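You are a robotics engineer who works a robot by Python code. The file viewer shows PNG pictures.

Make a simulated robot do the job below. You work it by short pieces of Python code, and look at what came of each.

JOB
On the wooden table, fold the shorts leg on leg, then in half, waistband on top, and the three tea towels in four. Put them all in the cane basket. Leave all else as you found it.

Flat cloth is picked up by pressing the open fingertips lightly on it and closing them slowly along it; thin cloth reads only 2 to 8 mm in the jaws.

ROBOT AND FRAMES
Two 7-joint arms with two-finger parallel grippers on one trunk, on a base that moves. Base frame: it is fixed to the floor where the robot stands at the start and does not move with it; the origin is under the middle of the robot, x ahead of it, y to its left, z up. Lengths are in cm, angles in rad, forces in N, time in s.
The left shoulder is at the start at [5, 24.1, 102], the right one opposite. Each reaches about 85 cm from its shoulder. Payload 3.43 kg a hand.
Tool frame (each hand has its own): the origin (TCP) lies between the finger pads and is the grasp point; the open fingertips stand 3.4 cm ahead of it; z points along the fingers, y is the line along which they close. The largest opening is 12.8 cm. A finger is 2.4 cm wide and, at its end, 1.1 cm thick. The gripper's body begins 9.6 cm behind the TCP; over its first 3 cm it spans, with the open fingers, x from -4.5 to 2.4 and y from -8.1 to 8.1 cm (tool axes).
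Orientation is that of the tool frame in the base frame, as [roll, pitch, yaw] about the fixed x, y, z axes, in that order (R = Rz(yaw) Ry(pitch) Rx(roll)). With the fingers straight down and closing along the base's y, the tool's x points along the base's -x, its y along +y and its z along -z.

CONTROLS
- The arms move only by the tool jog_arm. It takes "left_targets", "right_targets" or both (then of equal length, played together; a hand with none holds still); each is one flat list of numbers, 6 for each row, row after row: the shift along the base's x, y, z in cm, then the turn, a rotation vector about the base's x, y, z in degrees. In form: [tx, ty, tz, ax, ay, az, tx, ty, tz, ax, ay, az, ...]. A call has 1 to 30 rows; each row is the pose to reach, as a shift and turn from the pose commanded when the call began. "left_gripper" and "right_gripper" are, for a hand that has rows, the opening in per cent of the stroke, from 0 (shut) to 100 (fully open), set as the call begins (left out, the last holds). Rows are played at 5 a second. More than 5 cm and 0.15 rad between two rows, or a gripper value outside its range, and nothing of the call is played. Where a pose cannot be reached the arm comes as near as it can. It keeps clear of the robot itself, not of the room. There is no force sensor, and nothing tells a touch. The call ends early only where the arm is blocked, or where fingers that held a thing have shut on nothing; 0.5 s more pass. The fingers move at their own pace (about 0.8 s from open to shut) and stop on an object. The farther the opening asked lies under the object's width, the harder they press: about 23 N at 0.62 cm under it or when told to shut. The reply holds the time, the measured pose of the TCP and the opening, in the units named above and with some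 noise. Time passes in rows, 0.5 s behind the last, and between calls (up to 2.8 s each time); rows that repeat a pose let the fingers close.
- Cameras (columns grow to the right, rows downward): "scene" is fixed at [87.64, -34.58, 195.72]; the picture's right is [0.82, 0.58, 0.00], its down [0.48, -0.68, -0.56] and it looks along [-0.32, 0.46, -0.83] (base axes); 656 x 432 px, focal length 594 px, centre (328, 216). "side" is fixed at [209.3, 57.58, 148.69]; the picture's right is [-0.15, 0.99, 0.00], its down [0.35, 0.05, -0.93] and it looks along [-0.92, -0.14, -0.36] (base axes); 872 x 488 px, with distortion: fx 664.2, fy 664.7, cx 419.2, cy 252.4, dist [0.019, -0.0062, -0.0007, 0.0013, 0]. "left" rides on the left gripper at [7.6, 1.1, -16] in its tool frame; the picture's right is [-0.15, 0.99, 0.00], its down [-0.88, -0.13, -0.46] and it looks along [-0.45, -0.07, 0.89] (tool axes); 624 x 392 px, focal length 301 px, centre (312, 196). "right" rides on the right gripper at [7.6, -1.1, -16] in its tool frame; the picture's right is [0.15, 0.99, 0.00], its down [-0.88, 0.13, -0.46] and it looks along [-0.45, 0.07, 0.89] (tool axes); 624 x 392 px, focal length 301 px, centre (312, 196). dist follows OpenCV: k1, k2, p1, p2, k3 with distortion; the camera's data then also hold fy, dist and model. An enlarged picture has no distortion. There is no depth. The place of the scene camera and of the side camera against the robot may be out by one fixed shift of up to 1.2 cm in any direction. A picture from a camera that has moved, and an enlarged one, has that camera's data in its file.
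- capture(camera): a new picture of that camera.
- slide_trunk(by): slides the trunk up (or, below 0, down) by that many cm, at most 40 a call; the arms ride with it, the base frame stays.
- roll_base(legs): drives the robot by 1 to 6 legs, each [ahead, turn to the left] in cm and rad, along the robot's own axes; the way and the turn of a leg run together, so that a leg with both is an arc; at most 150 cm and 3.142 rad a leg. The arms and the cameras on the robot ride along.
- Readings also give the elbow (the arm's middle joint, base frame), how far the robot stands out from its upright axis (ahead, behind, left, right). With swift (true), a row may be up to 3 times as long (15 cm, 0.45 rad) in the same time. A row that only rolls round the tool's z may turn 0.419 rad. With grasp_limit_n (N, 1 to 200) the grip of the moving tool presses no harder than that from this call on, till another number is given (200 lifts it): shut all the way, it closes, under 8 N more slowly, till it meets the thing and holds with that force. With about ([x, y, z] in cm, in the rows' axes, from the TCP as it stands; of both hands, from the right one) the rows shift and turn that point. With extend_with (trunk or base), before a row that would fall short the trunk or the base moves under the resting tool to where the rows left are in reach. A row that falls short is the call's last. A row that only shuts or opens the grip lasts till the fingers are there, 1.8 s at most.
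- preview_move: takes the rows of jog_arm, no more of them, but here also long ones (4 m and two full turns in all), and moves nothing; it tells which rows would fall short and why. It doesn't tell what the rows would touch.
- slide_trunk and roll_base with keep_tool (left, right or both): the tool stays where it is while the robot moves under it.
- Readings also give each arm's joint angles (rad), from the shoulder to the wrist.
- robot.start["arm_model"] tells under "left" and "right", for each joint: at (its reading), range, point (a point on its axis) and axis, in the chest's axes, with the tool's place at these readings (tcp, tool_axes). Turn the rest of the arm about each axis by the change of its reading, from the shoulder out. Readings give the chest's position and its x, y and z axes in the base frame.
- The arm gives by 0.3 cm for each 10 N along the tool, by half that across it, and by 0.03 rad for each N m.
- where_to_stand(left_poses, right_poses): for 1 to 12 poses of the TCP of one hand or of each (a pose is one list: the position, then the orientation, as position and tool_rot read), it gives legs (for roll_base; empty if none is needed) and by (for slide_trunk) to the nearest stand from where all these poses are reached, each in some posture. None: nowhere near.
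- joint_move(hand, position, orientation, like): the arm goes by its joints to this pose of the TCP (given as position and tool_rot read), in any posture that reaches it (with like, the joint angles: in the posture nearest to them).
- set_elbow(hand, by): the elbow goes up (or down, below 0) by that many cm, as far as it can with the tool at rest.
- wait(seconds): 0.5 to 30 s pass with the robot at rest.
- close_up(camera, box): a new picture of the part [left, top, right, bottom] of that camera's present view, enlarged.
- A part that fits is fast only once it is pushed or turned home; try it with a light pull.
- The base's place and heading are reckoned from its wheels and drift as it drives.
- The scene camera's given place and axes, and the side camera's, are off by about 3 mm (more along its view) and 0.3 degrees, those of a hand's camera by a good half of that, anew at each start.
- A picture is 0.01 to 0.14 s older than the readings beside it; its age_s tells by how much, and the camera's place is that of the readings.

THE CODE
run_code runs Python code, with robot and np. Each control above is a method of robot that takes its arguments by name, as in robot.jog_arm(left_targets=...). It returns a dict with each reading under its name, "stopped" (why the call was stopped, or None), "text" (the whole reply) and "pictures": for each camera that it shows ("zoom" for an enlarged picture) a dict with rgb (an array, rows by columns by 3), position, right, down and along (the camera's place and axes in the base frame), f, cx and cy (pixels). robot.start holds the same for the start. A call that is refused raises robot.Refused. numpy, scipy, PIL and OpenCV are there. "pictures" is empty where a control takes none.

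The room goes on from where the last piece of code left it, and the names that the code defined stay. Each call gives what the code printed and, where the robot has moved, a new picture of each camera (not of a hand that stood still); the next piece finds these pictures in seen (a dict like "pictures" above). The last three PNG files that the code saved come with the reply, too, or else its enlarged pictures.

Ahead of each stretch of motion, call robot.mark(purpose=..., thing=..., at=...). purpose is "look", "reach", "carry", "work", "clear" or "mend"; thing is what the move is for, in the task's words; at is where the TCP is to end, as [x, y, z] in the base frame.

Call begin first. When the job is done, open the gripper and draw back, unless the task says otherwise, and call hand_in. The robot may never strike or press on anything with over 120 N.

Request:
begin()

```text
The code runs in /workdir/runs/start0.
clock: 0.0
left_position: [33.98, 15.2, 96.3]
left_tool_rot: [3.142, 0.0, 3.138]
left_width: 12.81
left_joint angles: [1.995, 0.735, -1.422, 2.046, 2.059, -1.796, 1.388]
left_elbow: [27.1, 43.4, 112.3]
right_position: [41.47, -14.82, 94.65]
right_tool_rot: [3.142, 0.0, -3.141]
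right_width: 12.81
right_joint angles: [1.873, 0.648, -1.422, 1.805, -1.251, 1.827, -1.925]
right_elbow: [29.7, -41.2, 110.0]
trunk travel left (down, up): [-19.1, 21.0]
robot x, y, heading: [0.15, -0.21, 0.004]
stands out: [46.0, 28.0, 50.0, 48.0]
chest position: [0.0, -0.0, 102.02]
chest axes: [[1.0, 0.0, 0.0], [0.0, 1.0, 0.0], [0.0, 0.0, 1.0]]
at 0 s; pictures: scene, right, left, side
```

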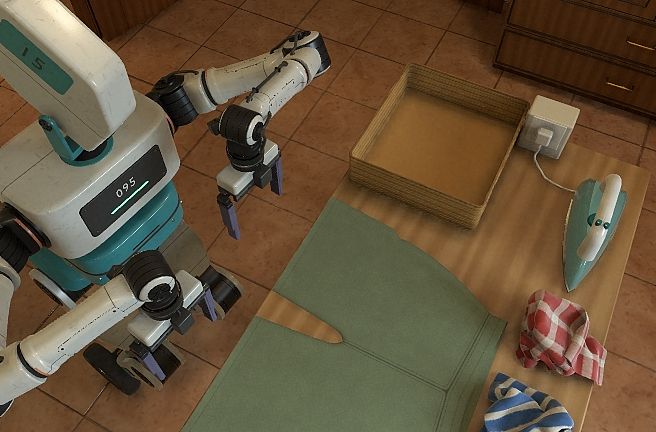

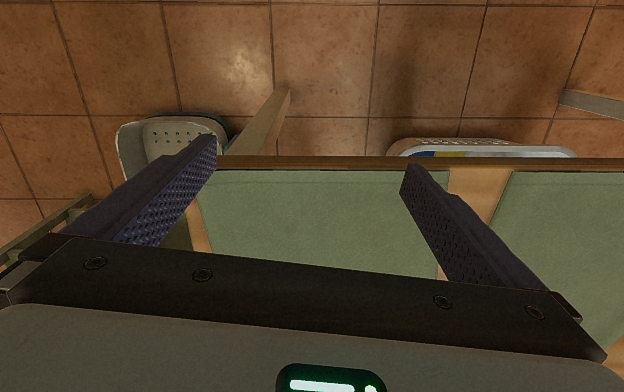

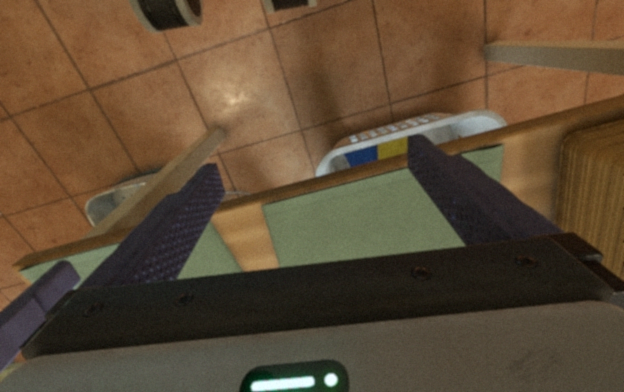

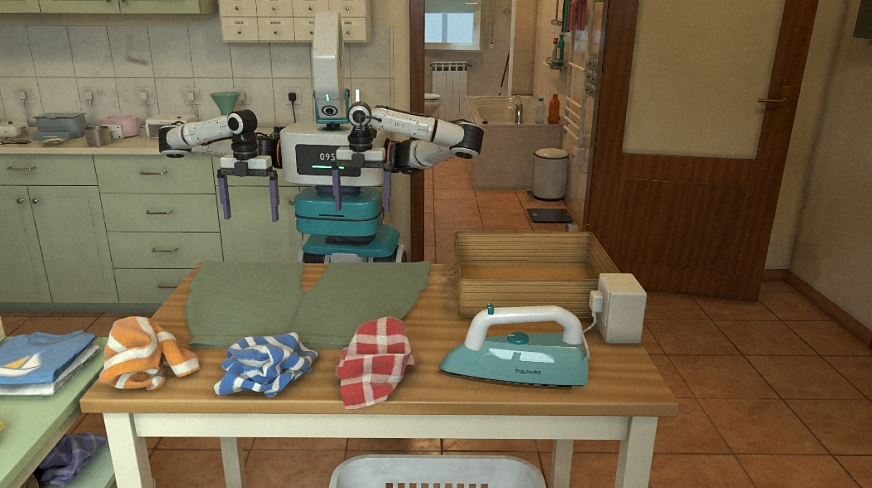

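```python
import json
print({k:(v if k!='pictures' else None) for k,v in robot.start.items()})
for k,p in robot.start['pictures'].items():
    print(k,{a:(b if a!='rgb' else b.shape) for a,b in p.items()})
r=robot.close_up(camera='side',box=[60,220,460,440])
r2=robot.close_up(camera='side',box=[400,200,700,440])
r3=robot.close_up(camera='scene',box=[328,216,656,432])
print(r.keys())
```

```text
{'stopped': None, 'text': 'clock: 0.0\nleft_position: [33.98, 15.2, 96.3]\nleft_tool_rot: [3.142, 0.0, 3.138]\nleft_width: 12.81\nleft_joint angles: [1.995, 0.735, -1.422, 2.046, 2.059, -1.796, 1.388]\nleft_elbow: [27.1, 43.4, 112.3]\nright_position: [41.47, -14.82, 94.65]\nright_tool_rot: [3.142, 0.0, -3.141]\nright_width: 12.81\nright_joint angles: [1.873, 0.648, -1.422, 1.805, -1.251, 1.827, -1.925]\nright_elbow: [29.7, -41.2, 110.0]\ntrunk travel left (down, up): [-19.1, 21.0]\nrobot x, y, heading: [0.15, -0.21, 0.004]\nstands out: [46.0, 28.0, 50.0, 48.0]\nchest position: [0.0, -0.0, 102.02]\nchest axes: [[1.0, 0.0, 0.0], [0.0, 1.0, 0.0], [0.0, 0.0, 1.0]]', 'clock': 0.0, 'left_position': [33.98, 15.2, 96.3], 'left_tool_rot': [3.142, 0.0, 3.138], 'left_width': 12.81, 'left_joint angles': [1.995, 0.735, -1.422, 2.046, 2.059, -1.796, 1.388], 'left_elbow': [27.1, 43.4, 112.3], 'right_position': [41.47, -14.82, 94.65], 'right_tool_rot': [3.142, 0.0, -3.141], 'right_width': 12.81, 'right_joint angles': [1.873, 0.648, -1.422, 1.805, -1.251, 1.827, -1.925], 'right_elbow': [29.7, -41.2, 110.0], 'trunk travel left (down, up)': [-19.1, 21.0], 'robot x, y, heading': [0.15, -0.21, 0.004], 'stands out': [46.0, 28.0, 50.0, 48.0], 'chest position': [0.0, -0.0, 102.02], 'chest axes': [[1.0, 0.0, 0.0], [0.0, 1.0, 0.0], [0.0, 0.0, 1.0]], 'pictures': None, 'arm_model': {'left': {'at': [1.99439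, 0.73496, -1.42209, 2.04518, 2.05966, -1.79664, 1.38736], 'range': [[-1.15192, 2.96706], [-0.40143, 2.56563], [-2.56563, 2.56563], [0.03491, 2.51327], [-2.86234, 2.86234], [-2.00713, 2.00713], [-3.00197, 3.00197]], 'point': [[5.0, 17.67, 0.0], [5.0, 24.11, 0.0], [11.29, 30.35, 2.84], [27.05, 43.43, 10.27], [30.43, 34.75, 13.33], [33.99, 15.19, 17.88], [33.99, 15.19, 12.38]], 'axis': [[0.0, -1.0, 0.0], [-0.411, 0.0, 0.9116], [-0.6763, -0.6705, -0.3049], [0.497, -0.1099, -0.8607], [-0.1746, 0.959, -0.2233], [-0.9838, -0.1791, 0.0003], [0.0004, -0.0006, 1.0]], 'slides': [False, False, False, False, False, False, False], 'tcp': [33.98, 15.2, -5.72], 'tool_axes': [[-1.0, 0.0034, 0.0004], [0.0034, 1.0, 0.0006], [-0.0004, 0.0006, -1.0]]}, 'right': {'at': [1.87204, 0.64752, -1.42262, 1.80397, -1.25123, 1.82771, -1.92475], 'range': [[-1.15192, 2.96706], [-0.40143, 2.56563], [-2.56563, 2.56563], [0.03491, 2.51327], [-2.86234, 2.86234], [-2.00713, 2.00713], [-3.00197, 3.00197]], 'point': [[5.0, -17.68, 0.0], [5.0, -24.12, 0.0], [12.08, -29.72, 2.2], [29.66, -41.24, 7.97], [34.61, -33.34, 11.03], [41.46, -14.84, 16.23], [41.46, -14.84, 10.73]], 'axis': [[0.0, -1.0, 0.0], [0.2968, 0.0, -0.9549], [0.7617, -0.6032, 0.2367], [-0.3786, -0.1178, 0.918], [0.3357, 0.9068, 0.2548], [-0.9378, 0.3472, 0.0], [0.0003, 0.0007, -1.0]], 'slides': [False, False, False, False, False, False, False], 'tcp': [41.47, -14.82, -7.37], 'tool_axes': [[-1.0, 0.0007, -0.0003], [0.0007, 1.0, 0.0007], [0.0003, 0.0007, -1.0]]}}}
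scene {'position': array([ 87.64, -34.58, 195.72]), 'right': array([0.8167, 0.577 , 0.    ]), 'down': array([ 0.4771, -0.6753, -0.5625]), 'along': array([-0.3246,  0.4594, -0.8268]), 'f': 593.5, 'cx': 328.0, 'cy': 216.0, 'age_s': 0.064, 'rgb': (432, 656, 3)}
right {'position': array([ 33.9 , -15.94, 110.59]), 'right': array([-1.448e-01,  9.894e-01,  7.000e-04]), 'down': array([0.8811, 0.1287, 0.4551]), 'along': array([ 0.4503,  0.0666, -0.8904]), 'f': 300.8, 'cx': 312.0, 'cy': 196.0, 'age_s': 0.049, 'rgb': (392, 624, 3)}
left {'position': array([ 26.44,  16.31, 112.27]), 'right': array([1.505e-01, 9.886e-01, 4.000e-04]), 'down': array([ 0.8806, -0.1343,  0.4545]), 'along': array([ 0.4493, -0.0681, -0.8908]), 'f': 300.8, 'cx': 312.0, 'cy': 196.0, 'age_s': 0.041, 'rgb': (392, 624, 3)}
side {'position': array([209.3 ,  57.58, 148.69]), 'right': array([-0.1495,  0.9888,  0.    ]), 'down': array([ 0.3544,  0.0536, -0.9335]), 'along': array([-0.923 , -0.1396, -0.3585]), 'f': 664.2, 'cx': 419.2, 'cy': 252.4, 'fy': 664.7, 'dist': array([ 0.019 , -0.0062, -0.0007,  0.0013,  0.    ]), 'model': 'radial', 'age_s': 0.062, 'rgb': (488, 872, 3)}
dict_keys(['stopped', 'text', '2.19 times; it has an f, cx and cy of its own', 'pictures'])
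at 0 s; pictures: 002_zoom.png, 003_zoom.png, 004_zoom.png
```

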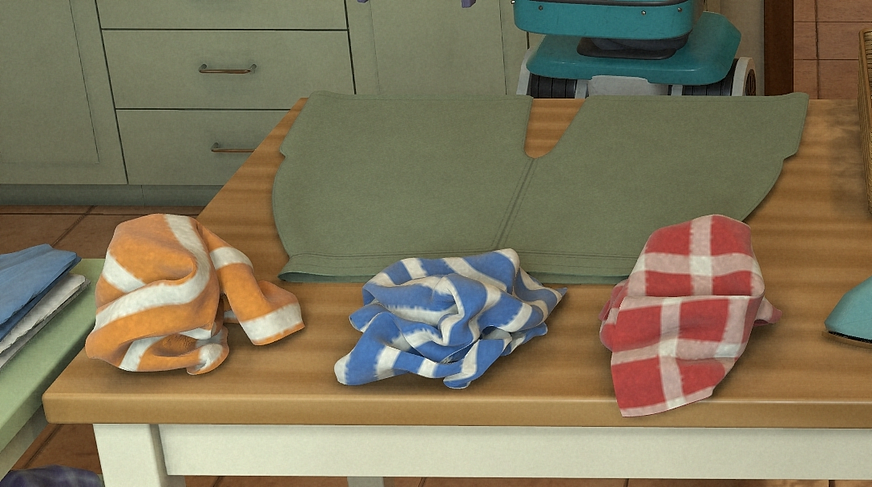

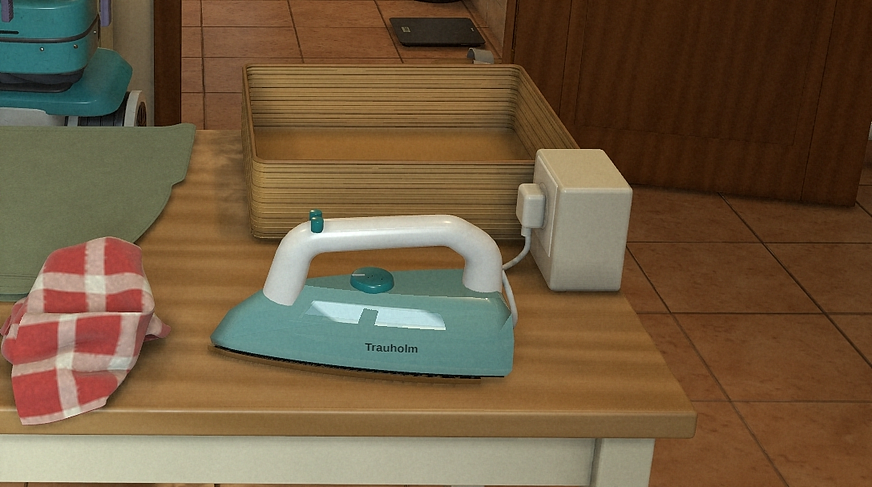

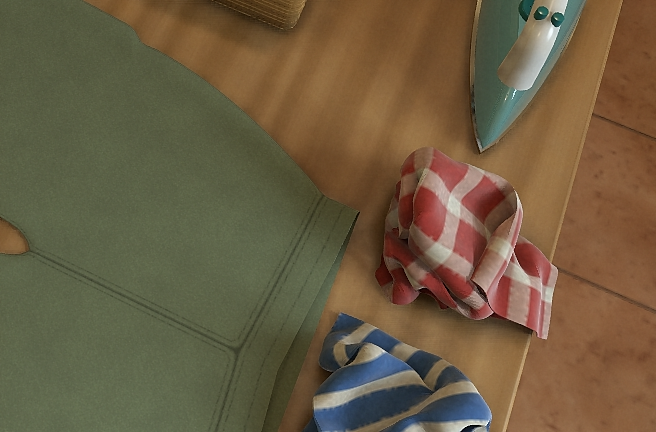

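```python
import cv2, os
from PIL import Image, ImageDraw
from scipy.spatial.transform import Rotation as Rot
np.set_printoptions(precision=2, suppress=True, linewidth=160)
def ray(p,u,v):
    if 'dist' in p and p.get('dist') is not None:
        K=np.array([[p['f'],0,p['cx']],[0,p.get('fy',p['f']),p['cy']],[0,0,1.]])
        x,y=cv2.undistortPoints(np.array([[[u,v]]],float),K,np.array(p['dist'],float))[0,0]
    else:
        x=(u-p['cx'])/p['f']; y=(v-p['cy'])/p.get('fy',p['f'])
    d=np.array(p['along'])+x*np.array(p['right'])+y*np.array(p['down'])
    return np.array(p['position'],float), d/np.linalg.norm(d)
def onz(p,u,v,z):
    o,d=ray(p,u,v); return o+d*(z-o[2])/d[2]
def tri(*obs):
    A=np.zeros((3,3));b=np.zeros(3);R=[]
    for p,u,v in obs:
        o,d=ray(p,u,v);M=np.eye(3)-np.outer(d,d);A+=M;b+=M@o;R.append((o,M))
    X=np.linalg.solve(A,b)
    return X,[round(float(np.linalg.norm(M@(X-o))),2) for o,M in R]
def proj(p,X):
    X=np.asarray(X,float);D=X-np.array(p['position'])
    z=D@np.array(p['along']);x=D@np.array(p['right'])/z;y=D@np.array(p['down'])/z
    if p.get('dist') is not None:
        k1,k2,p1,p2,k3=p['dist'];r2=x*x+y*y;c=1+k1*r2+k2*r2**2+k3*r2**3
        x,y=x*c+2*p1*x*y+p2*(r2+2*x*x), y*c+p1*(r2+2*y*y)+2*p2*x*y
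    return np.stack([p['f']*x+p['cx'],p.get('fy',p['f'])*y+p['cy']],-1)
S=robot.start['pictures']
sc,sd=S['scene'],S['side']
print('shorts left leg outer hem',tri((sc,333,198),(sd,431,262)))
print('left leg inner hem',tri((sc,272,291),(sd,330,264)))
print('right leg inner hem',tri((sc,256,317),(sd,303,264)))
print('crotch',tri((sc,343,342),(sd,304,292)))
print('table far-left corner',tri((sc,651,171),(sd,678,403)))
print('iron tip',tri((sc,568,292),(sd,440,368)))
print('basket rim corners',tri((sc,351,155),(sd,455,232)),tri((sc,409,63),(sd,590,232)),tri((sc,483,207),(sd,459,280)))
```

```text
shorts left leg outer hem (array([40.  , 35.02, 80.04]), [0.33, 0.33])
left leg inner hem (array([43.2 ,  7.11, 79.14]), [0.2, 0.2])
right leg inner hem (array([44.49, -0.03, 79.37]), [0.07, 0.07])
crotch (array([62.73,  6.06, 79.4 ]), [0.01, 0.01])
table far-left corner (array([100.  ,  88.39,  79.31]), [0.39, 0.39])
iron tip (array([96.01, 44.08, 80.12]), [0.61, 0.61])
basket rim corners (array([40.31, 41.72, 89.43]), [0.1, 0.1]) (array([34.81, 77.48, 89.09]), [0.47, 0.47]) (array([72.26, 45.95, 89.39]), [0.06, 0.06])
at 0 s; pictures: none, as the robot has not moved
```

```python
ZT=79.0
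def ortho(p,z=ZT,xr=(30,115),yr=(-50,100),s=7,grid=10,name=None):
    # picture: up = +x, left = +y
    xs=np.arange(xr[1],xr[0],-1/s); ys=np.arange(yr[1],yr[0],-1/s)
    X,Y=np.meshgrid(xs,ys,indexing='ij')
    P=np.stack([X,Y,np.full_like(X,z)],-1)
    uv=proj(p,P.reshape(-1,3)).reshape(X.shape+(2,)).astype(np.float32)
    im=cv2.remap(np.ascontiguousarray(p['rgb']),uv[...,0]-0.5,uv[...,1]-0.5,cv2.INTER_CUBIC)
    im=Image.fromarray(im);d=ImageDraw.Draw(im,'RGBA')
    if grid:
        for x in range(int(np.ceil(xr[0]/grid))*grid,int(xr[1])+1,grid):
            v=(xr[1]-x)*s;d.line([(0,v),(im.width,v)],fill=(255,255,255,70));d.text((2,v+1),str(x),fill=(255,255,0,255))
        for y in range(int(np.ceil(yr[0]/grid))*grid,int(yr[1])+1,grid):
            u=(yr[1]-y)*s;d.line([(u,0),(u,im.height)],fill=(255,255,255,70));d.text((u+2,2),str(y),fill=(255,255,0,255))
    if name: im.save(name)
    return im
ortho(sc,name='o1.png');ortho(sd,name='o2.png')
```

```text
at 0 s; pictures: o1.png, o2.png
```

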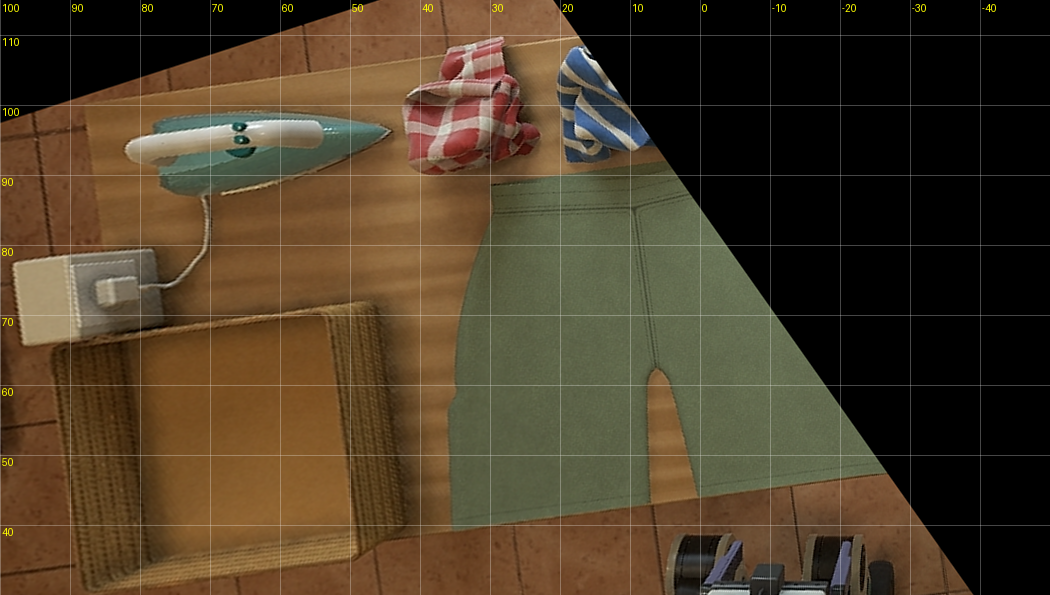

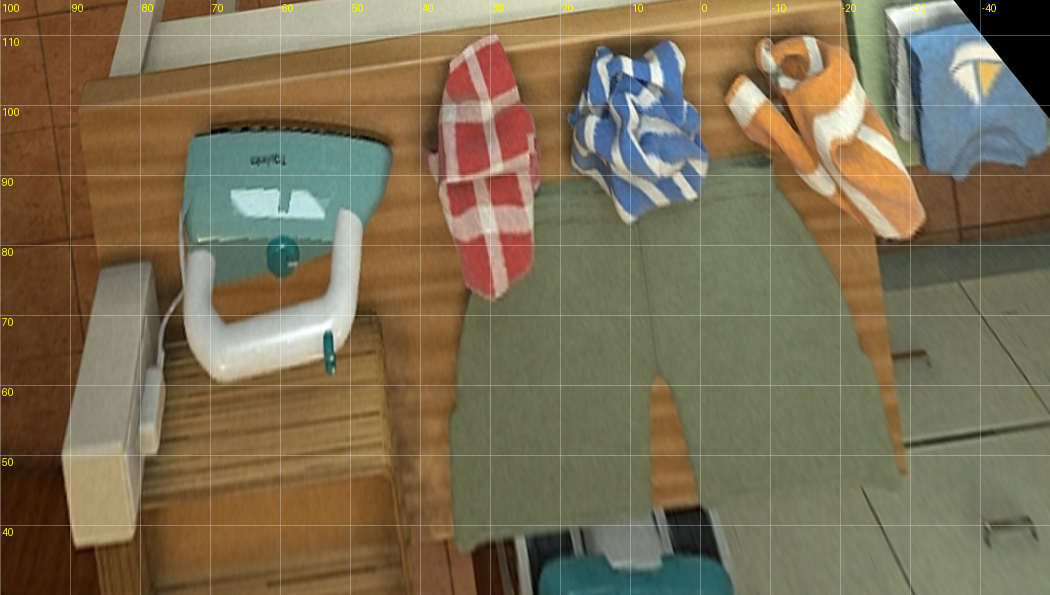

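```python
def Rm(rpy): return Rot.from_euler('xyz',rpy).as_matrix()
def tips(r,h):
    P=np.array(r[h+'_position']);R=Rm(r[h+'_tool_rot']);w=r[h+'_width']
    out=[]
    for s in(1,-1):
        for dx in(1.2,-1.2):
            for dy in(0,1.1):
                out.append(P+R@np.array([dx,s*(w/2+dy),3.4]))
    return np.array(out)
def zoom(cam,box):
    return robot.close_up(camera=cam,box=[int(b) for b in box])['pictures']['zoom']
def show(p,name,pts=None,scale=1,col=(255,0,0)):
    im=Image.fromarray(p['rgb'])
    if scale!=1: im=im.resize((int(im.width*scale),int(im.height*scale)),Image.BICUBIC)
    d=ImageDraw.Draw(im)
    if pts is not None:
        for u,v in np.atleast_2d(proj(p,pts))*scale: d.ellipse([u-2,v-2,u+2,v+2],fill=col)
    im.save(name)
r0=robot.start
T=np.vstack([tips(r0,'left'),tips(r0,'right')])
z1=zoom('scene',[190,160,310,250]);show(z1,'a.png',T)
z2=zoom('scene',[110,290,270,400]);show(z2,'b.png',T)
z3=zoom('side',[205,150,405,240]);show(z3,'c.png',T)
```

```text
at 0 s; pictures: a.png, b.png, c.png
```

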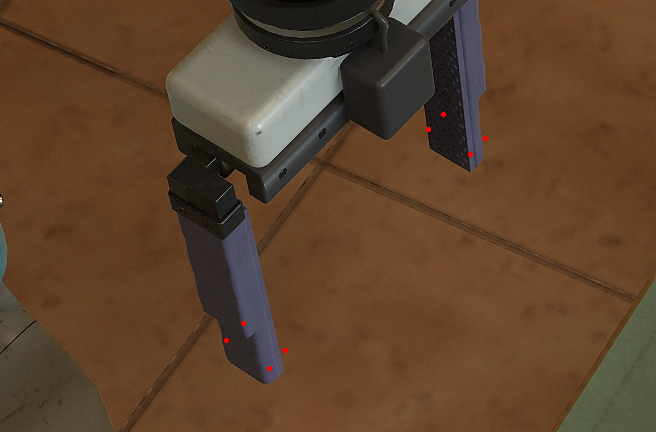

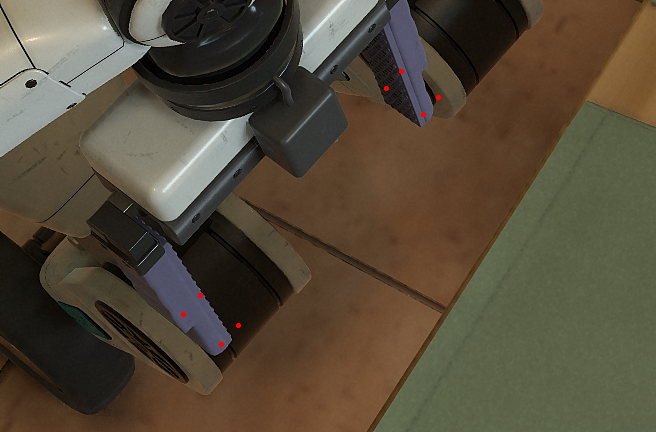

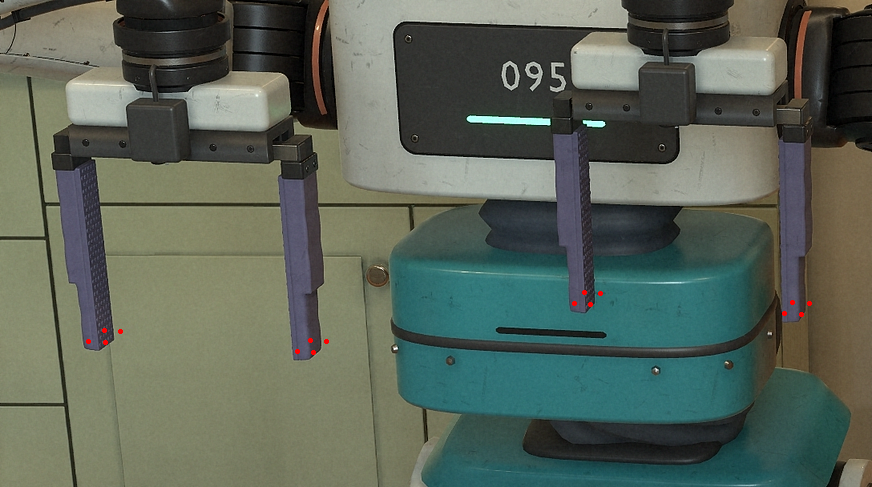

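```python
za=zoom('right',[420,140,560,228]);zb=zoom('left',[190,165,330,253]);zc=zoom('scene',[230,275,370,367])
show(za,'a.png');show(zb,'b.png');show(zc,'c.png')
```

```text
at 0 s; pictures: a.png, b.png, c.png
```

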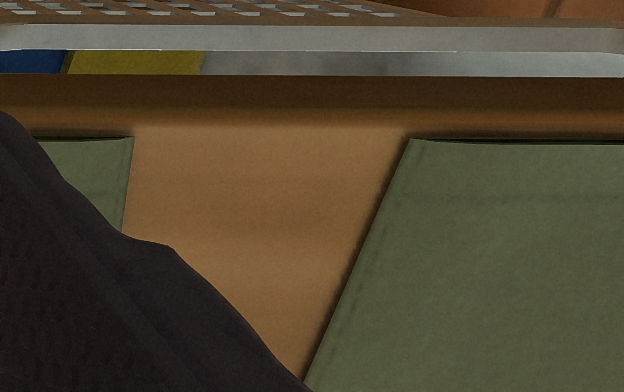

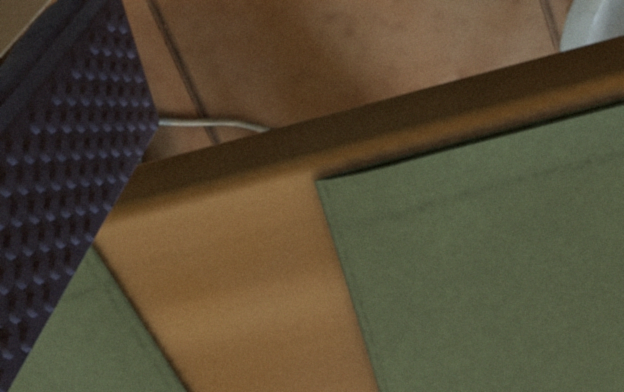

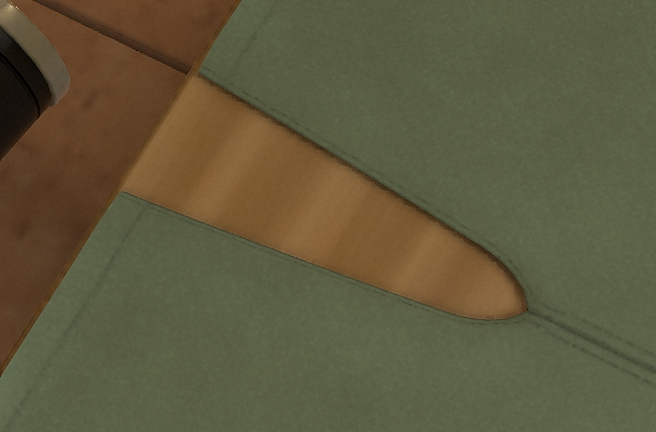

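```python
X,e=tri((za,410,138),(zb,316,180));print(X,e)
print(tri((za,410,138),(zb,316,180),(zc,198,73)))
DELTA=np.array([0.12,-0.31,-0.52])
def fix(p,cam):
    q=dict(p)
    if cam in('scene','side'): q['position']=np.array(p['position'])-DELTA
    return q
print(tri((za,410,138),(fix(zc,'scene'),198,73)),tri((zb,316,180),(fix(zc,'scene'),198,73)),tri((za,134,137),(fix(zc,'scene'),122,191)))
def zoom(cam,box):
    return fix(robot.close_up(camera=cam,box=[int(b) for b in box])['pictures']['zoom'],cam)
def cap(cam):
    return fix(robot.capture(camera=cam)['pictures'][cam],cam)
ZT=79.6
sc=cap('scene');sd=cap('side')
z=zoom('side',[160,245,460,365]);show(z,'a.png')
ortho(z,z=80,xr=(35,105),yr=(-40,45),s=10,name='o1.png')
z_=zoom('scene',[300,180,560,351]);
ortho(sc,z=80,xr=(35,105),yr=(-40,45),s=10,name='o2.png')
```

```text
[43.07  7.5  80.09] [0.06, 0.06]
(array([43.28,  7.32, 79.69]), [0.42, 0.08, 0.46])
(array([43.2 ,  7.38, 80.03]), [0.17, 0.17]) (array([43.19,  7.37, 79.7 ]), [0.02, 0.02]) (array([44.13,  0.69, 80.03]), [0.14, 0.14])
at 0 s; pictures: a.png, o1.png, o2.png
```

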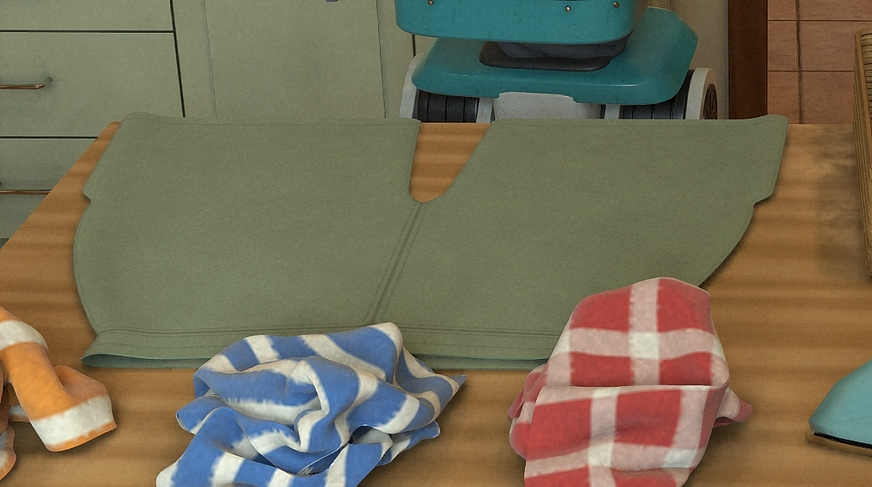

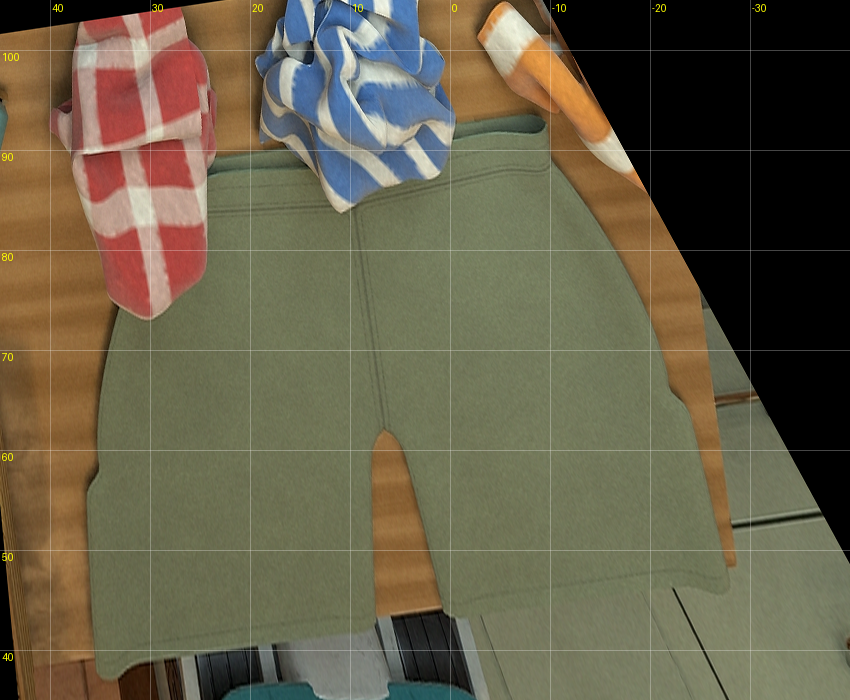

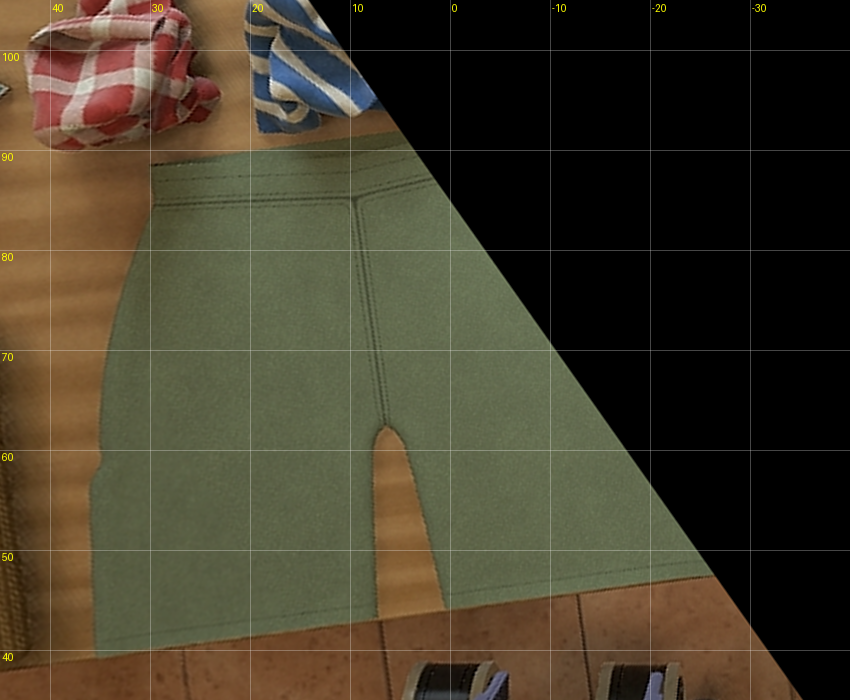

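```python
za=zoom('scene',[20,130,260,400]);zb=zoom('side',[260,120,440,280])
show(za,'a.png',scale=1.6);show(zb,'b.png',scale=1.5)
print(za['rgb'].shape,zb['rgb'].shape)
zc=zoom('side',[60,390,700,488]);show(zc,'c.png')
```

```text
(432, 656, 3) (487, 872, 3)
at 0 s; pictures: a.png, b.png, c.png
```

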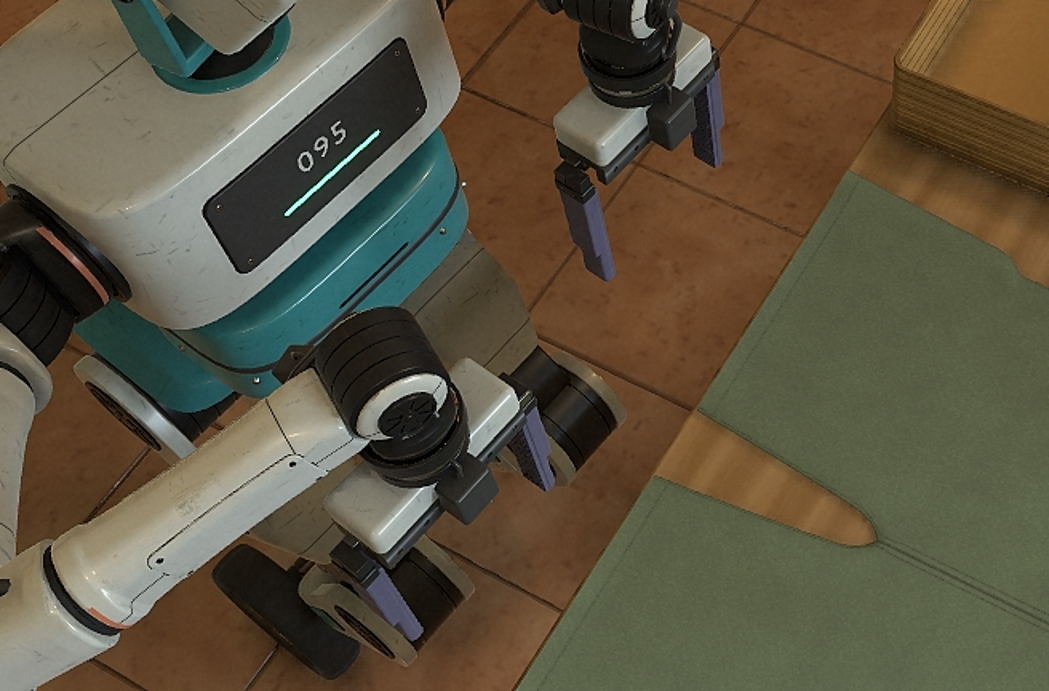

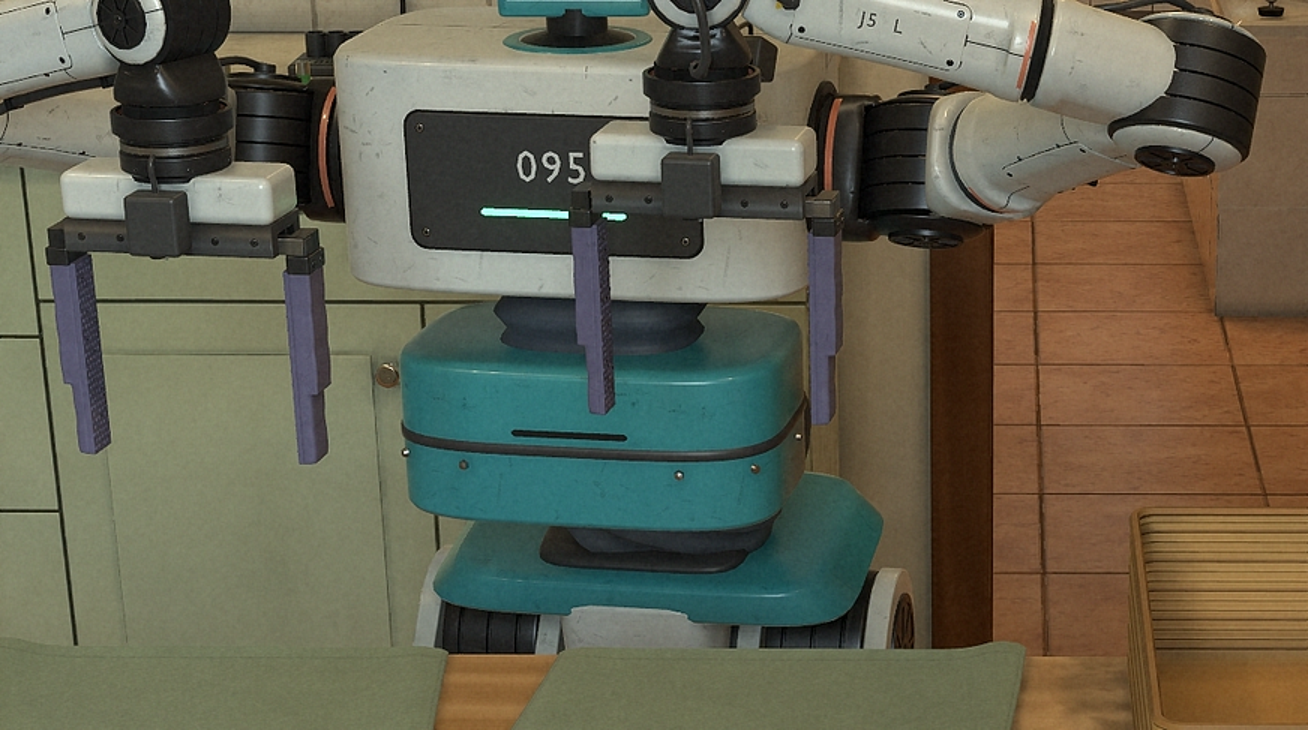

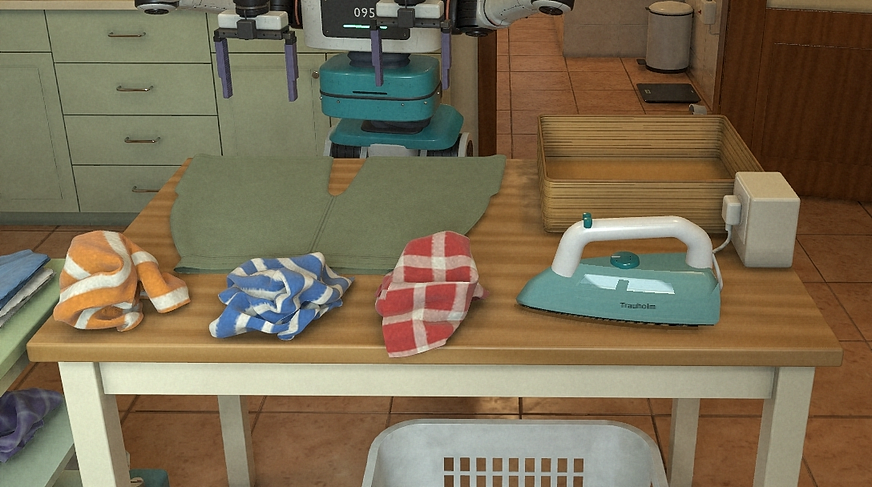

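```python
a=lambda u,v:(za,u/1.6,v/1.6);b=lambda u,v:(zb,u/1.5,v/1.5)
print('slot right',tri(a(341,306),b(513,433)),'slot left',tri(a(407,245),b(626,438)))
print('led',tri(a(287,213),b(483,211)),tri(a(378,133),b(626,217)))
print('screw',tri(a(443,231),b(679,475)))
# knee: symmetric about y=0 ; guess from planes
for z in (10,20,30,40,50): print(z,onz(za,620/1.6,410/1.6,z),onz(za,405/1.6,660/1.6,z),onz(za,350/1.6,670/1.6,z))
L=robot.start['pictures']['left'];Rr=robot.start['pictures']['right']
print('leg foot near right',onz(Rr,283,92,0),onz(L,222,130,0))
print('leg foot near left',onz(Rr,562,97,0),onz(L,487,52,0))
print('laundry rim',tri((Rr,397,150),(L,318,168)),tri((Rr,575,153),(L,505,122)))
print('left cam wheels',[onz(L,165,25,z) for z in (10,30,40)])
```

```text
slot right (array([13.73, -4.02, 84.27]), [0.01, 0.01]) slot left (array([13.76,  3.96, 84.2 ]), [0.18, 0.18])
led (array([ 14.92,  -4.86, 100.35]), [0.01, 0.01]) (array([ 14.83,   4.92, 100.18]), [0.17, 0.17])
screw (array([13.78,  7.72, 81.73]), [0.1, 0.1])
10 [ 7.99 26.26 10.  ] [  8.45 -15.68  10.  ] [  3.79 -20.5   10.  ]
20 [12.26 23.01 20.  ] [ 12.7  -16.68  20.  ] [  8.29 -21.24  20.  ]
30 [16.53 19.76 30.  ] [ 16.94 -17.68  30.  ] [ 12.79 -21.98  30.  ]
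40 [20.8  16.51 40.  ] [ 21.19 -18.67  40.  ] [ 17.28 -22.72  40.  ]
50 [25.07 13.26 50.  ] [ 25.44 -19.67  50.  ] [ 21.78 -23.46  50.  ]
leg foot near right [ 50.75 -23.67   0.  ] [ 50.36 -21.59   0.  ]
leg foot near left [38.15 74.11  0.  ] [38.12 74.19  0.  ]
laundry rim (array([58.84, 12.76, 27.55]), [1.18, 1.18]) (array([53.48, 67.84, 24.38]), [1.84, 1.84])
left cam wheels [array([ 15.33, -25.94,  10.  ]), array([ 17.5 , -17.68,  30.  ]), array([ 18.59, -13.55,  40.  ])]
at 0 s; pictures: none, as the robot has not moved
```

```python
TH=np.radians(7.5)
def Rz(a): return Rot.from_rotvec([0,0,a]).as_matrix()
RT=Rz(TH)
def W(u,v,z): return RT@np.array([u,v,z],float)      # table axes -> base frame
def Tb(X): return np.asarray(X,float)@RT             # base frame -> table axes
R1=np.diag([1.,-1,-1])                               # fingers down, camera on the far side
def ori(az,tilt=0,spin=0,frame=None):
    # fingers lean by tilt (deg) toward azimuth az (deg, table axes); spin about the fingers
    F=RT if frame is None else frame
    return F@Rz(np.radians(az))@Rot.from_rotvec([0,-np.radians(tilt),0]).as_matrix()@R1@Rz(np.radians(spin))
AM=robot.start['arm_model']
def fk(h,q):
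    m=AM[h];R=np.eye(3);t=np.zeros(3);pts=[];axs=[]
    for i in range(7):
        p=np.array(m['point'][i]);a=np.array(m['axis'][i]);a=a/np.linalg.norm(a)
        pts.append(R@p+t);axs.append(R@a)
        Ri=Rot.from_rotvec(a*(q[i]-m['at'][i])).as_matrix()
        t=R@(p-Ri@p)+t;R=R@Ri
    return R@np.array(m['tcp'])+t,R@np.array(m['tool_axes']).T,np.array(pts),np.array(axs)
def rv(R): return Rot.from_matrix(R).as_rotvec()
def ik(h,P,R,q0,it=80):
    q=np.array(q0,float);lo,hi=np.array(AM[h]['range']).T
    for k in range(it):
        p,r,pts,axs=fk(h,q);e=np.r_[(P-p)/30,rv(R@r.T)]
        if np.linalg.norm(e)<1e-3: break
        J=np.vstack([np.cross(axs,p-pts).T/30,axs.T])
        w=np.minimum(1,np.minimum(q-lo,hi-q)/0.3+0.02)
        dq=w*(J.T@np.linalg.solve((J*w)@J.T+1e-3*np.eye(6),e))
        q=np.clip(q+dq*min(1,0.3/np.abs(dq).max()),lo,hi)
    return q,np.linalg.norm(e)
last=dict(robot.start)
CMD={h:(np.array(last[h+'_position']),Rm(last[h+'_tool_rot'])) for h in('left','right')}
def rows_of(h,poses):
    P0,R0=CMD[h]
    return [float(x) for P,R in poses for x in np.r_[np.asarray(P)-P0,np.degrees(rv(R@R0.T))]]
def emu(pose,base,dz=0):
    # pose as it would lie if the robot stood at base=(u,v,heading deg in table axes)
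    P,R=pose;B=W(base[0],base[1],0);A=Rz(TH+np.radians(base[2]))
    x,y,a=last['robot x, y, heading'];C=Rz(a)
    return C@A.T@(P-B)+np.array([x,y,-dz]),C@A.T@R
def prev(L=None,R=None,base=None,dz=0):
    kw={}
    for h,ps in(('left',L),('right',R)):
        if ps: kw[h+'_targets']=rows_of(h,[emu(p,base,dz) if base else p for p in ps])
    r=robot.preview_move(**kw);return r['text']
def tip2tcp(tip,R):
    # lowest edge of the fingertips lies at tip
    z=R[:,2];x=R[:,0]
    return np.asarray(tip)-3.4*z+np.array([0,0,1.2*abs(x[2])])
def G(u,v,z,az,tilt=0,spin=0):
    R=ori(az,tilt,spin);return tip2tcp(W(u,v,z),R),R
for base in [(22,14,-35)]:
    L=[G(75,0,95,-40,20,100),G(88,-20,90,-40,35),G(88,-20,ZT,-40,35)]
    R=[G(50,-20,95,0,0,-90),G(49,-31,90,0,0),G(49,-31,ZT,0,0)]
    print(prev(L,R,base))
```

```text
left hand would fall short: row 2, 3 (row 2: the arm would meet the robot's body; short by 1.6 cm and 0.122 rad; another posture of the arm reaches the last pose; with extend_with the robot looks for a place from which the rows are in reach)
at 0 s; pictures: scene, side
```

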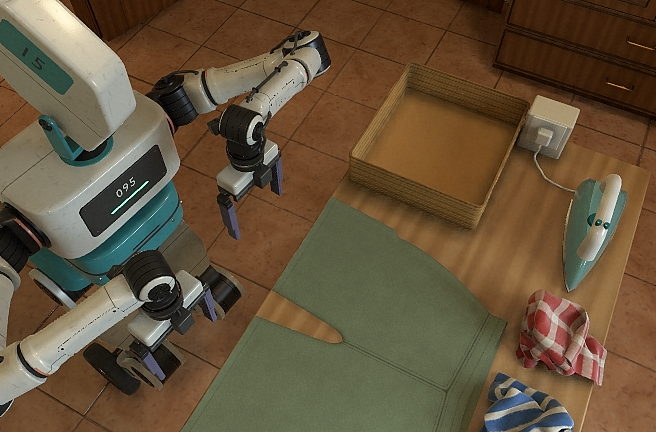

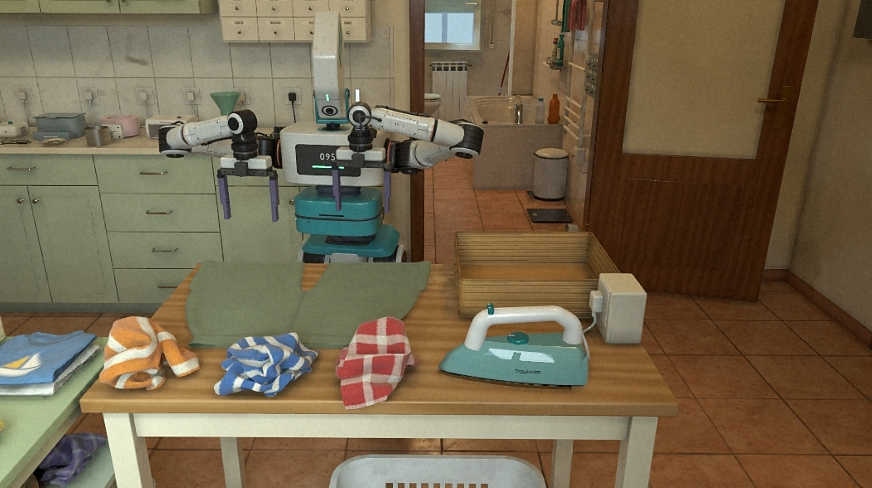

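```python
def tiny():
    Image.new('RGB',(8,8)).save('t.png')
for base,tl,az in [((22,14,-35),35,-30),((22,14,-25),45,-35),((22,10,-20),45,-30),((22,10,-10),50,-30),((22,6,-10),45,-25),((22,6,-20),45,-20),((22,14,-45),40,-20)]:
    L=[G(70,5,95,az,20,180),G(87,-20,90,az,tl,180),G(87,-20,ZT,az,tl,180)]
    R=[G(50,-20,95,0,0,-90),G(49,-31,90,0,0),G(49,-31,ZT,0,0)]
    print(base,tl,az,prev(L,R,base))
print()
for base,tl,az in [((22,14,0),30,0),((22,14,10),30,0),((22,14,-10),30,0),((22,10,0),30,0),((22,10,10),30,0),((22,6,10),30,0)]:
    L=[G(70,15,95,az,20,180),G(87,16,90,az,tl,180),G(87,17,ZT+1,az,tl,180)]
    R=[G(50,0,95,0,0,-90),G(49,20,90,0,0),G(49,28,ZT+1,0,0)]
    print(base,tl,az,prev(L,R,base))
```

```text
(22, 14, -35) 35 -30 every row is in reach
(22, 14, -25) 45 -35 every row is in reach
(22, 10, -20) 45 -30 every row is in reach
(22, 10, -10) 50 -30 every row is in reach
(22, 6, -10) 45 -25 every row is in reach
(22, 6, -20) 45 -20 every row is in reach
(22, 14, -45) 40 -20 every row is in reach

(22, 14, 0) 30 0 every row is in reach
(22, 14, 10) 30 0 right hand would fall short: row 2, 3 (row 2: joint 6, 7 at its end (1 is at the shoulder); short by 5.0 cm and 1.134 rad; the last pose is in reach with the trunk moved by -10.0 cm; with extend_with the robot looks for a place from which the rows are in reach)
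(22, 14, -10) 30 0 right hand would fall short: row 3 (row 3: the arm would meet the robot's body; short by 6.2 cm and 0.0 rad; no clear posture reaches the last pose from here; it does with the tool turned by [0.262, 0.052, 0.0] rad about the base axes; with extend_with the robot looks for a place from which the rows are in reach)
(22, 10, 0) 30 0 right hand would fall short: row 3 (row 3: the arm would meet the robot's body; short by 5.1 cm and 0.0 rad; no clear posture reaches the last pose from here; it does with the tool turned by [0.262, 0.0, 0.0] rad about the base axes; with extend_with the robot looks for a place from which the rows are in reach)
(22, 10, 10) 30 0 right hand would fall short: row 2, 3 (row 2: joint 6, 7 at its end (1 is at the shoulder); short by 5.0 cm and 1.152 rad; the last pose is in reach with the trunk moved by 20.0 cm; with extend_with the robot looks for a place from which the rows are in reach)
(22, 6, 10) 30 0 right hand would fall short: row 2, 3 (row 2: joint 6, 7 at its end (1 is at the shoulder); short by 5.2 cm and 1.187 rad; no clear posture reaches the last pose from here; it does with the tool turned by [0.157, -0.209, 0.0] rad about the base axes; with extend_with the robot looks for a place from which the rows are in reach)
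at 0 s; pictures: scene, side
```

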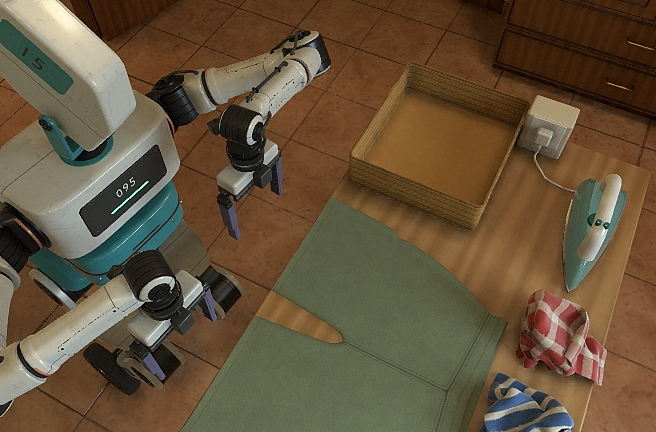

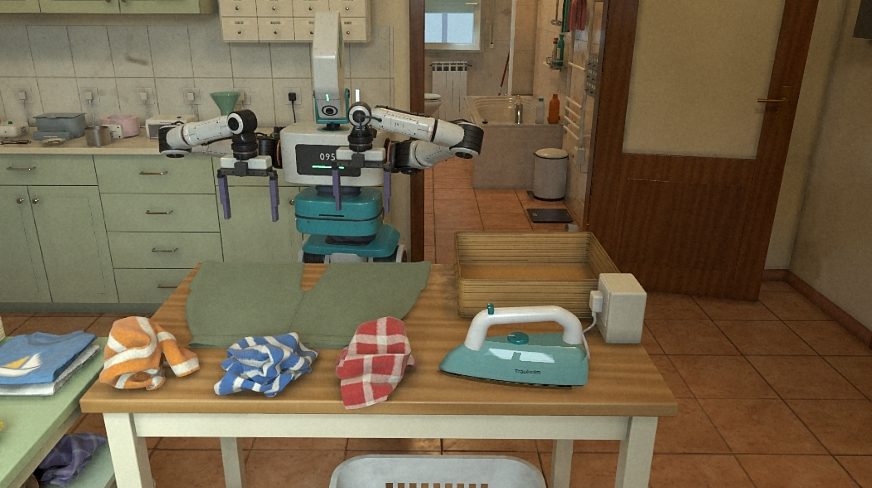

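```python
from scipy.optimize import least_squares
from scipy.interpolate import CubicSpline, PchipInterpolator
from scipy.spatial.transform import Slerp
ODO={'A':np.eye(3),'b':np.zeros(3)}   # true = A@odo+b
def to_true(P,R): return ODO['A']@np.asarray(P,float)+ODO['b'],ODO['A']@R
def to_odo(P,R): return ODO['A'].T@(np.asarray(P,float)-ODO['b']),ODO['A'].T@R
def fix(p,cam):
    q=dict(p)
    if cam in('scene','side'): q['position']=np.array(p['position'])-DELTA
    else:
        q['position']=ODO['A']@np.array(p['position'])+ODO['b']
        for k in('right','down','along'): q[k]=ODO['A']@np.array(p[k])
    return q
def meas(h): return to_true(last[h+'_position'],Rm(last[h+'_tool_rot']))
def cur(h): return to_true(*CMD[h])
def sync(hs=('left','right')):
    for h in hs: CMD[h]=(np.array(last[h+'_position']),Rm(last[h+'_tool_rot']))
def upd(r):
    for k,v in r.items():
        if k!='pictures': last[k]=v
def rows_of(h,poses):
    P0,R0=CMD[h];out=[];pv=np.zeros(3)
    for P,R in poses:
        P,R=to_odo(P,R);w=rv(R@R0.T);n=np.linalg.norm(w)
        if n>1e-6:
            w2=w-w/n*2*np.pi
            if np.linalg.norm(w2-pv)<np.linalg.norm(w-pv): w=w2
        pv=w;out+=[float(x) for x in np.r_[P-P0,np.degrees(w)]]
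    return out
def basepose():
    x,y,a=last['robot x, y, heading'];P,R=to_true([x,y,0],Rz(a));t=Tb(P)
    return np.array([t[0],t[1],np.degrees(rv(R)[2]-TH)])
def emu(pose,base,dz=0):
    P,R=pose;B=W(base[0],base[1],0);A=Rz(TH+np.radians(base[2]))
    b=basepose();C=Rz(TH+np.radians(b[2]))
    return C@A.T@(P-B)+W(b[0],b[1],-dz),C@A.T@R
def status():
    for h in('left','right'):
        P,R=meas(h);Pc,Rc=cur(h)
        print(h,'tcp(uvz)',Tb(P),'err',Tb(P-Pc),'rot err %.3f'%np.linalg.norm(rv(R@Rc.T)),'w',last[h+'_width'],'q',np.array(last[h+'_joint angles']),'elbow',Tb(to_true(last[h+'_elbow'],np.eye(3))[0]))
    print('base',basepose(),'chest z',last['chest position'][2],'t',last['clock'],'stopped',last['stopped'])
def drive(legs,**kw):
    r=robot.roll_base(legs=[[float(a),float(b)] for a,b in legs],**kw);upd(r);sync();return r
def sim_legs(b,legs):
    u,v,a=b[0],b[1],np.radians(b[2])
    for d,t in legs:
        c=d*np.sinc(t/2/np.pi);u+=c*np.cos(a+t/2);v+=c*np.sin(a+t/2);a+=t
    return np.array([u,v,np.degrees(a)])
b0=basepose();goal=np.array([22.2,14.5,-30])
mk=lambda x:[[4,x[0]],[x[1],0],[5,x[2]]]
s=least_squares(lambda x:sim_legs(b0,mk(x))-goal,[0.8,18,-1.2]);legs=mk(s.x);print(b0,legs,sim_legs(b0,legs))
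robot.mark(purpose='reach',thing='shorts',at=[float(x) for x in W(49,-31,83)])
r=drive(legs);print(r['text']);status()
```

```text
[ 0.12 -0.23 -7.27] [[4, np.float64(0.8832936260122191)], [np.float64(18.923859696844655), 0], [5, np.float64(-1.2799927077109432)]] [ 22.2  14.5 -30. ]
clock: 7.0
left_position: [57.26, 18.19, 96.31]
left_tool_rot: [3.142, 0.0, 2.745]
left_width: 12.81
left_joint angles: [1.993, 0.735, -1.421, 2.046, 2.059, -1.798, 1.388]
left_elbow: [61.7, 46.9, 112.3]
right_position: [52.76, -12.46, 94.65]
right_tool_rot: [3.14, 0.0, 2.749]
right_width: 12.81
right_joint angles: [1.871, 0.648, -1.421, 1.803, -1.253, 1.829, -1.927]
right_elbow: [31.7, -32.3, 110.0]
trunk travel left (down, up): [-19.1, 21.0]
robot x, y, heading: [20.36, 16.95, -0.394]
stands out: [46.0, 28.0, 50.0, 48.0]
chest position: [20.07, 17.11, 102.02]
chest axes: [[0.9242, -0.3819, 0.0], [0.3819, 0.9242, -0.0001], [0.0001, 0.0001, 1.0]]
left tcp(uvz) [59.14 10.56 96.31] err [0. 0. 0.] rot err 0.000 w 12.81 q [ 1.99  0.73 -1.42  2.05  2.06 -1.8   1.39] elbow [ 67.29  38.45 112.3 ]
right tcp(uvz) [ 50.68 -19.24  94.65] err [0. 0. 0.] rot err 0.000 w 12.81 q [ 1.87  0.65 -1.42  1.8  -1.25  1.83 -1.93] elbow [ 27.21 -36.16 110.  ]
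base [ 22.4   14.15 -30.07] chest z 102.02 t 7.0 stopped None
at 7 s; pictures: scene, right, left, side
```

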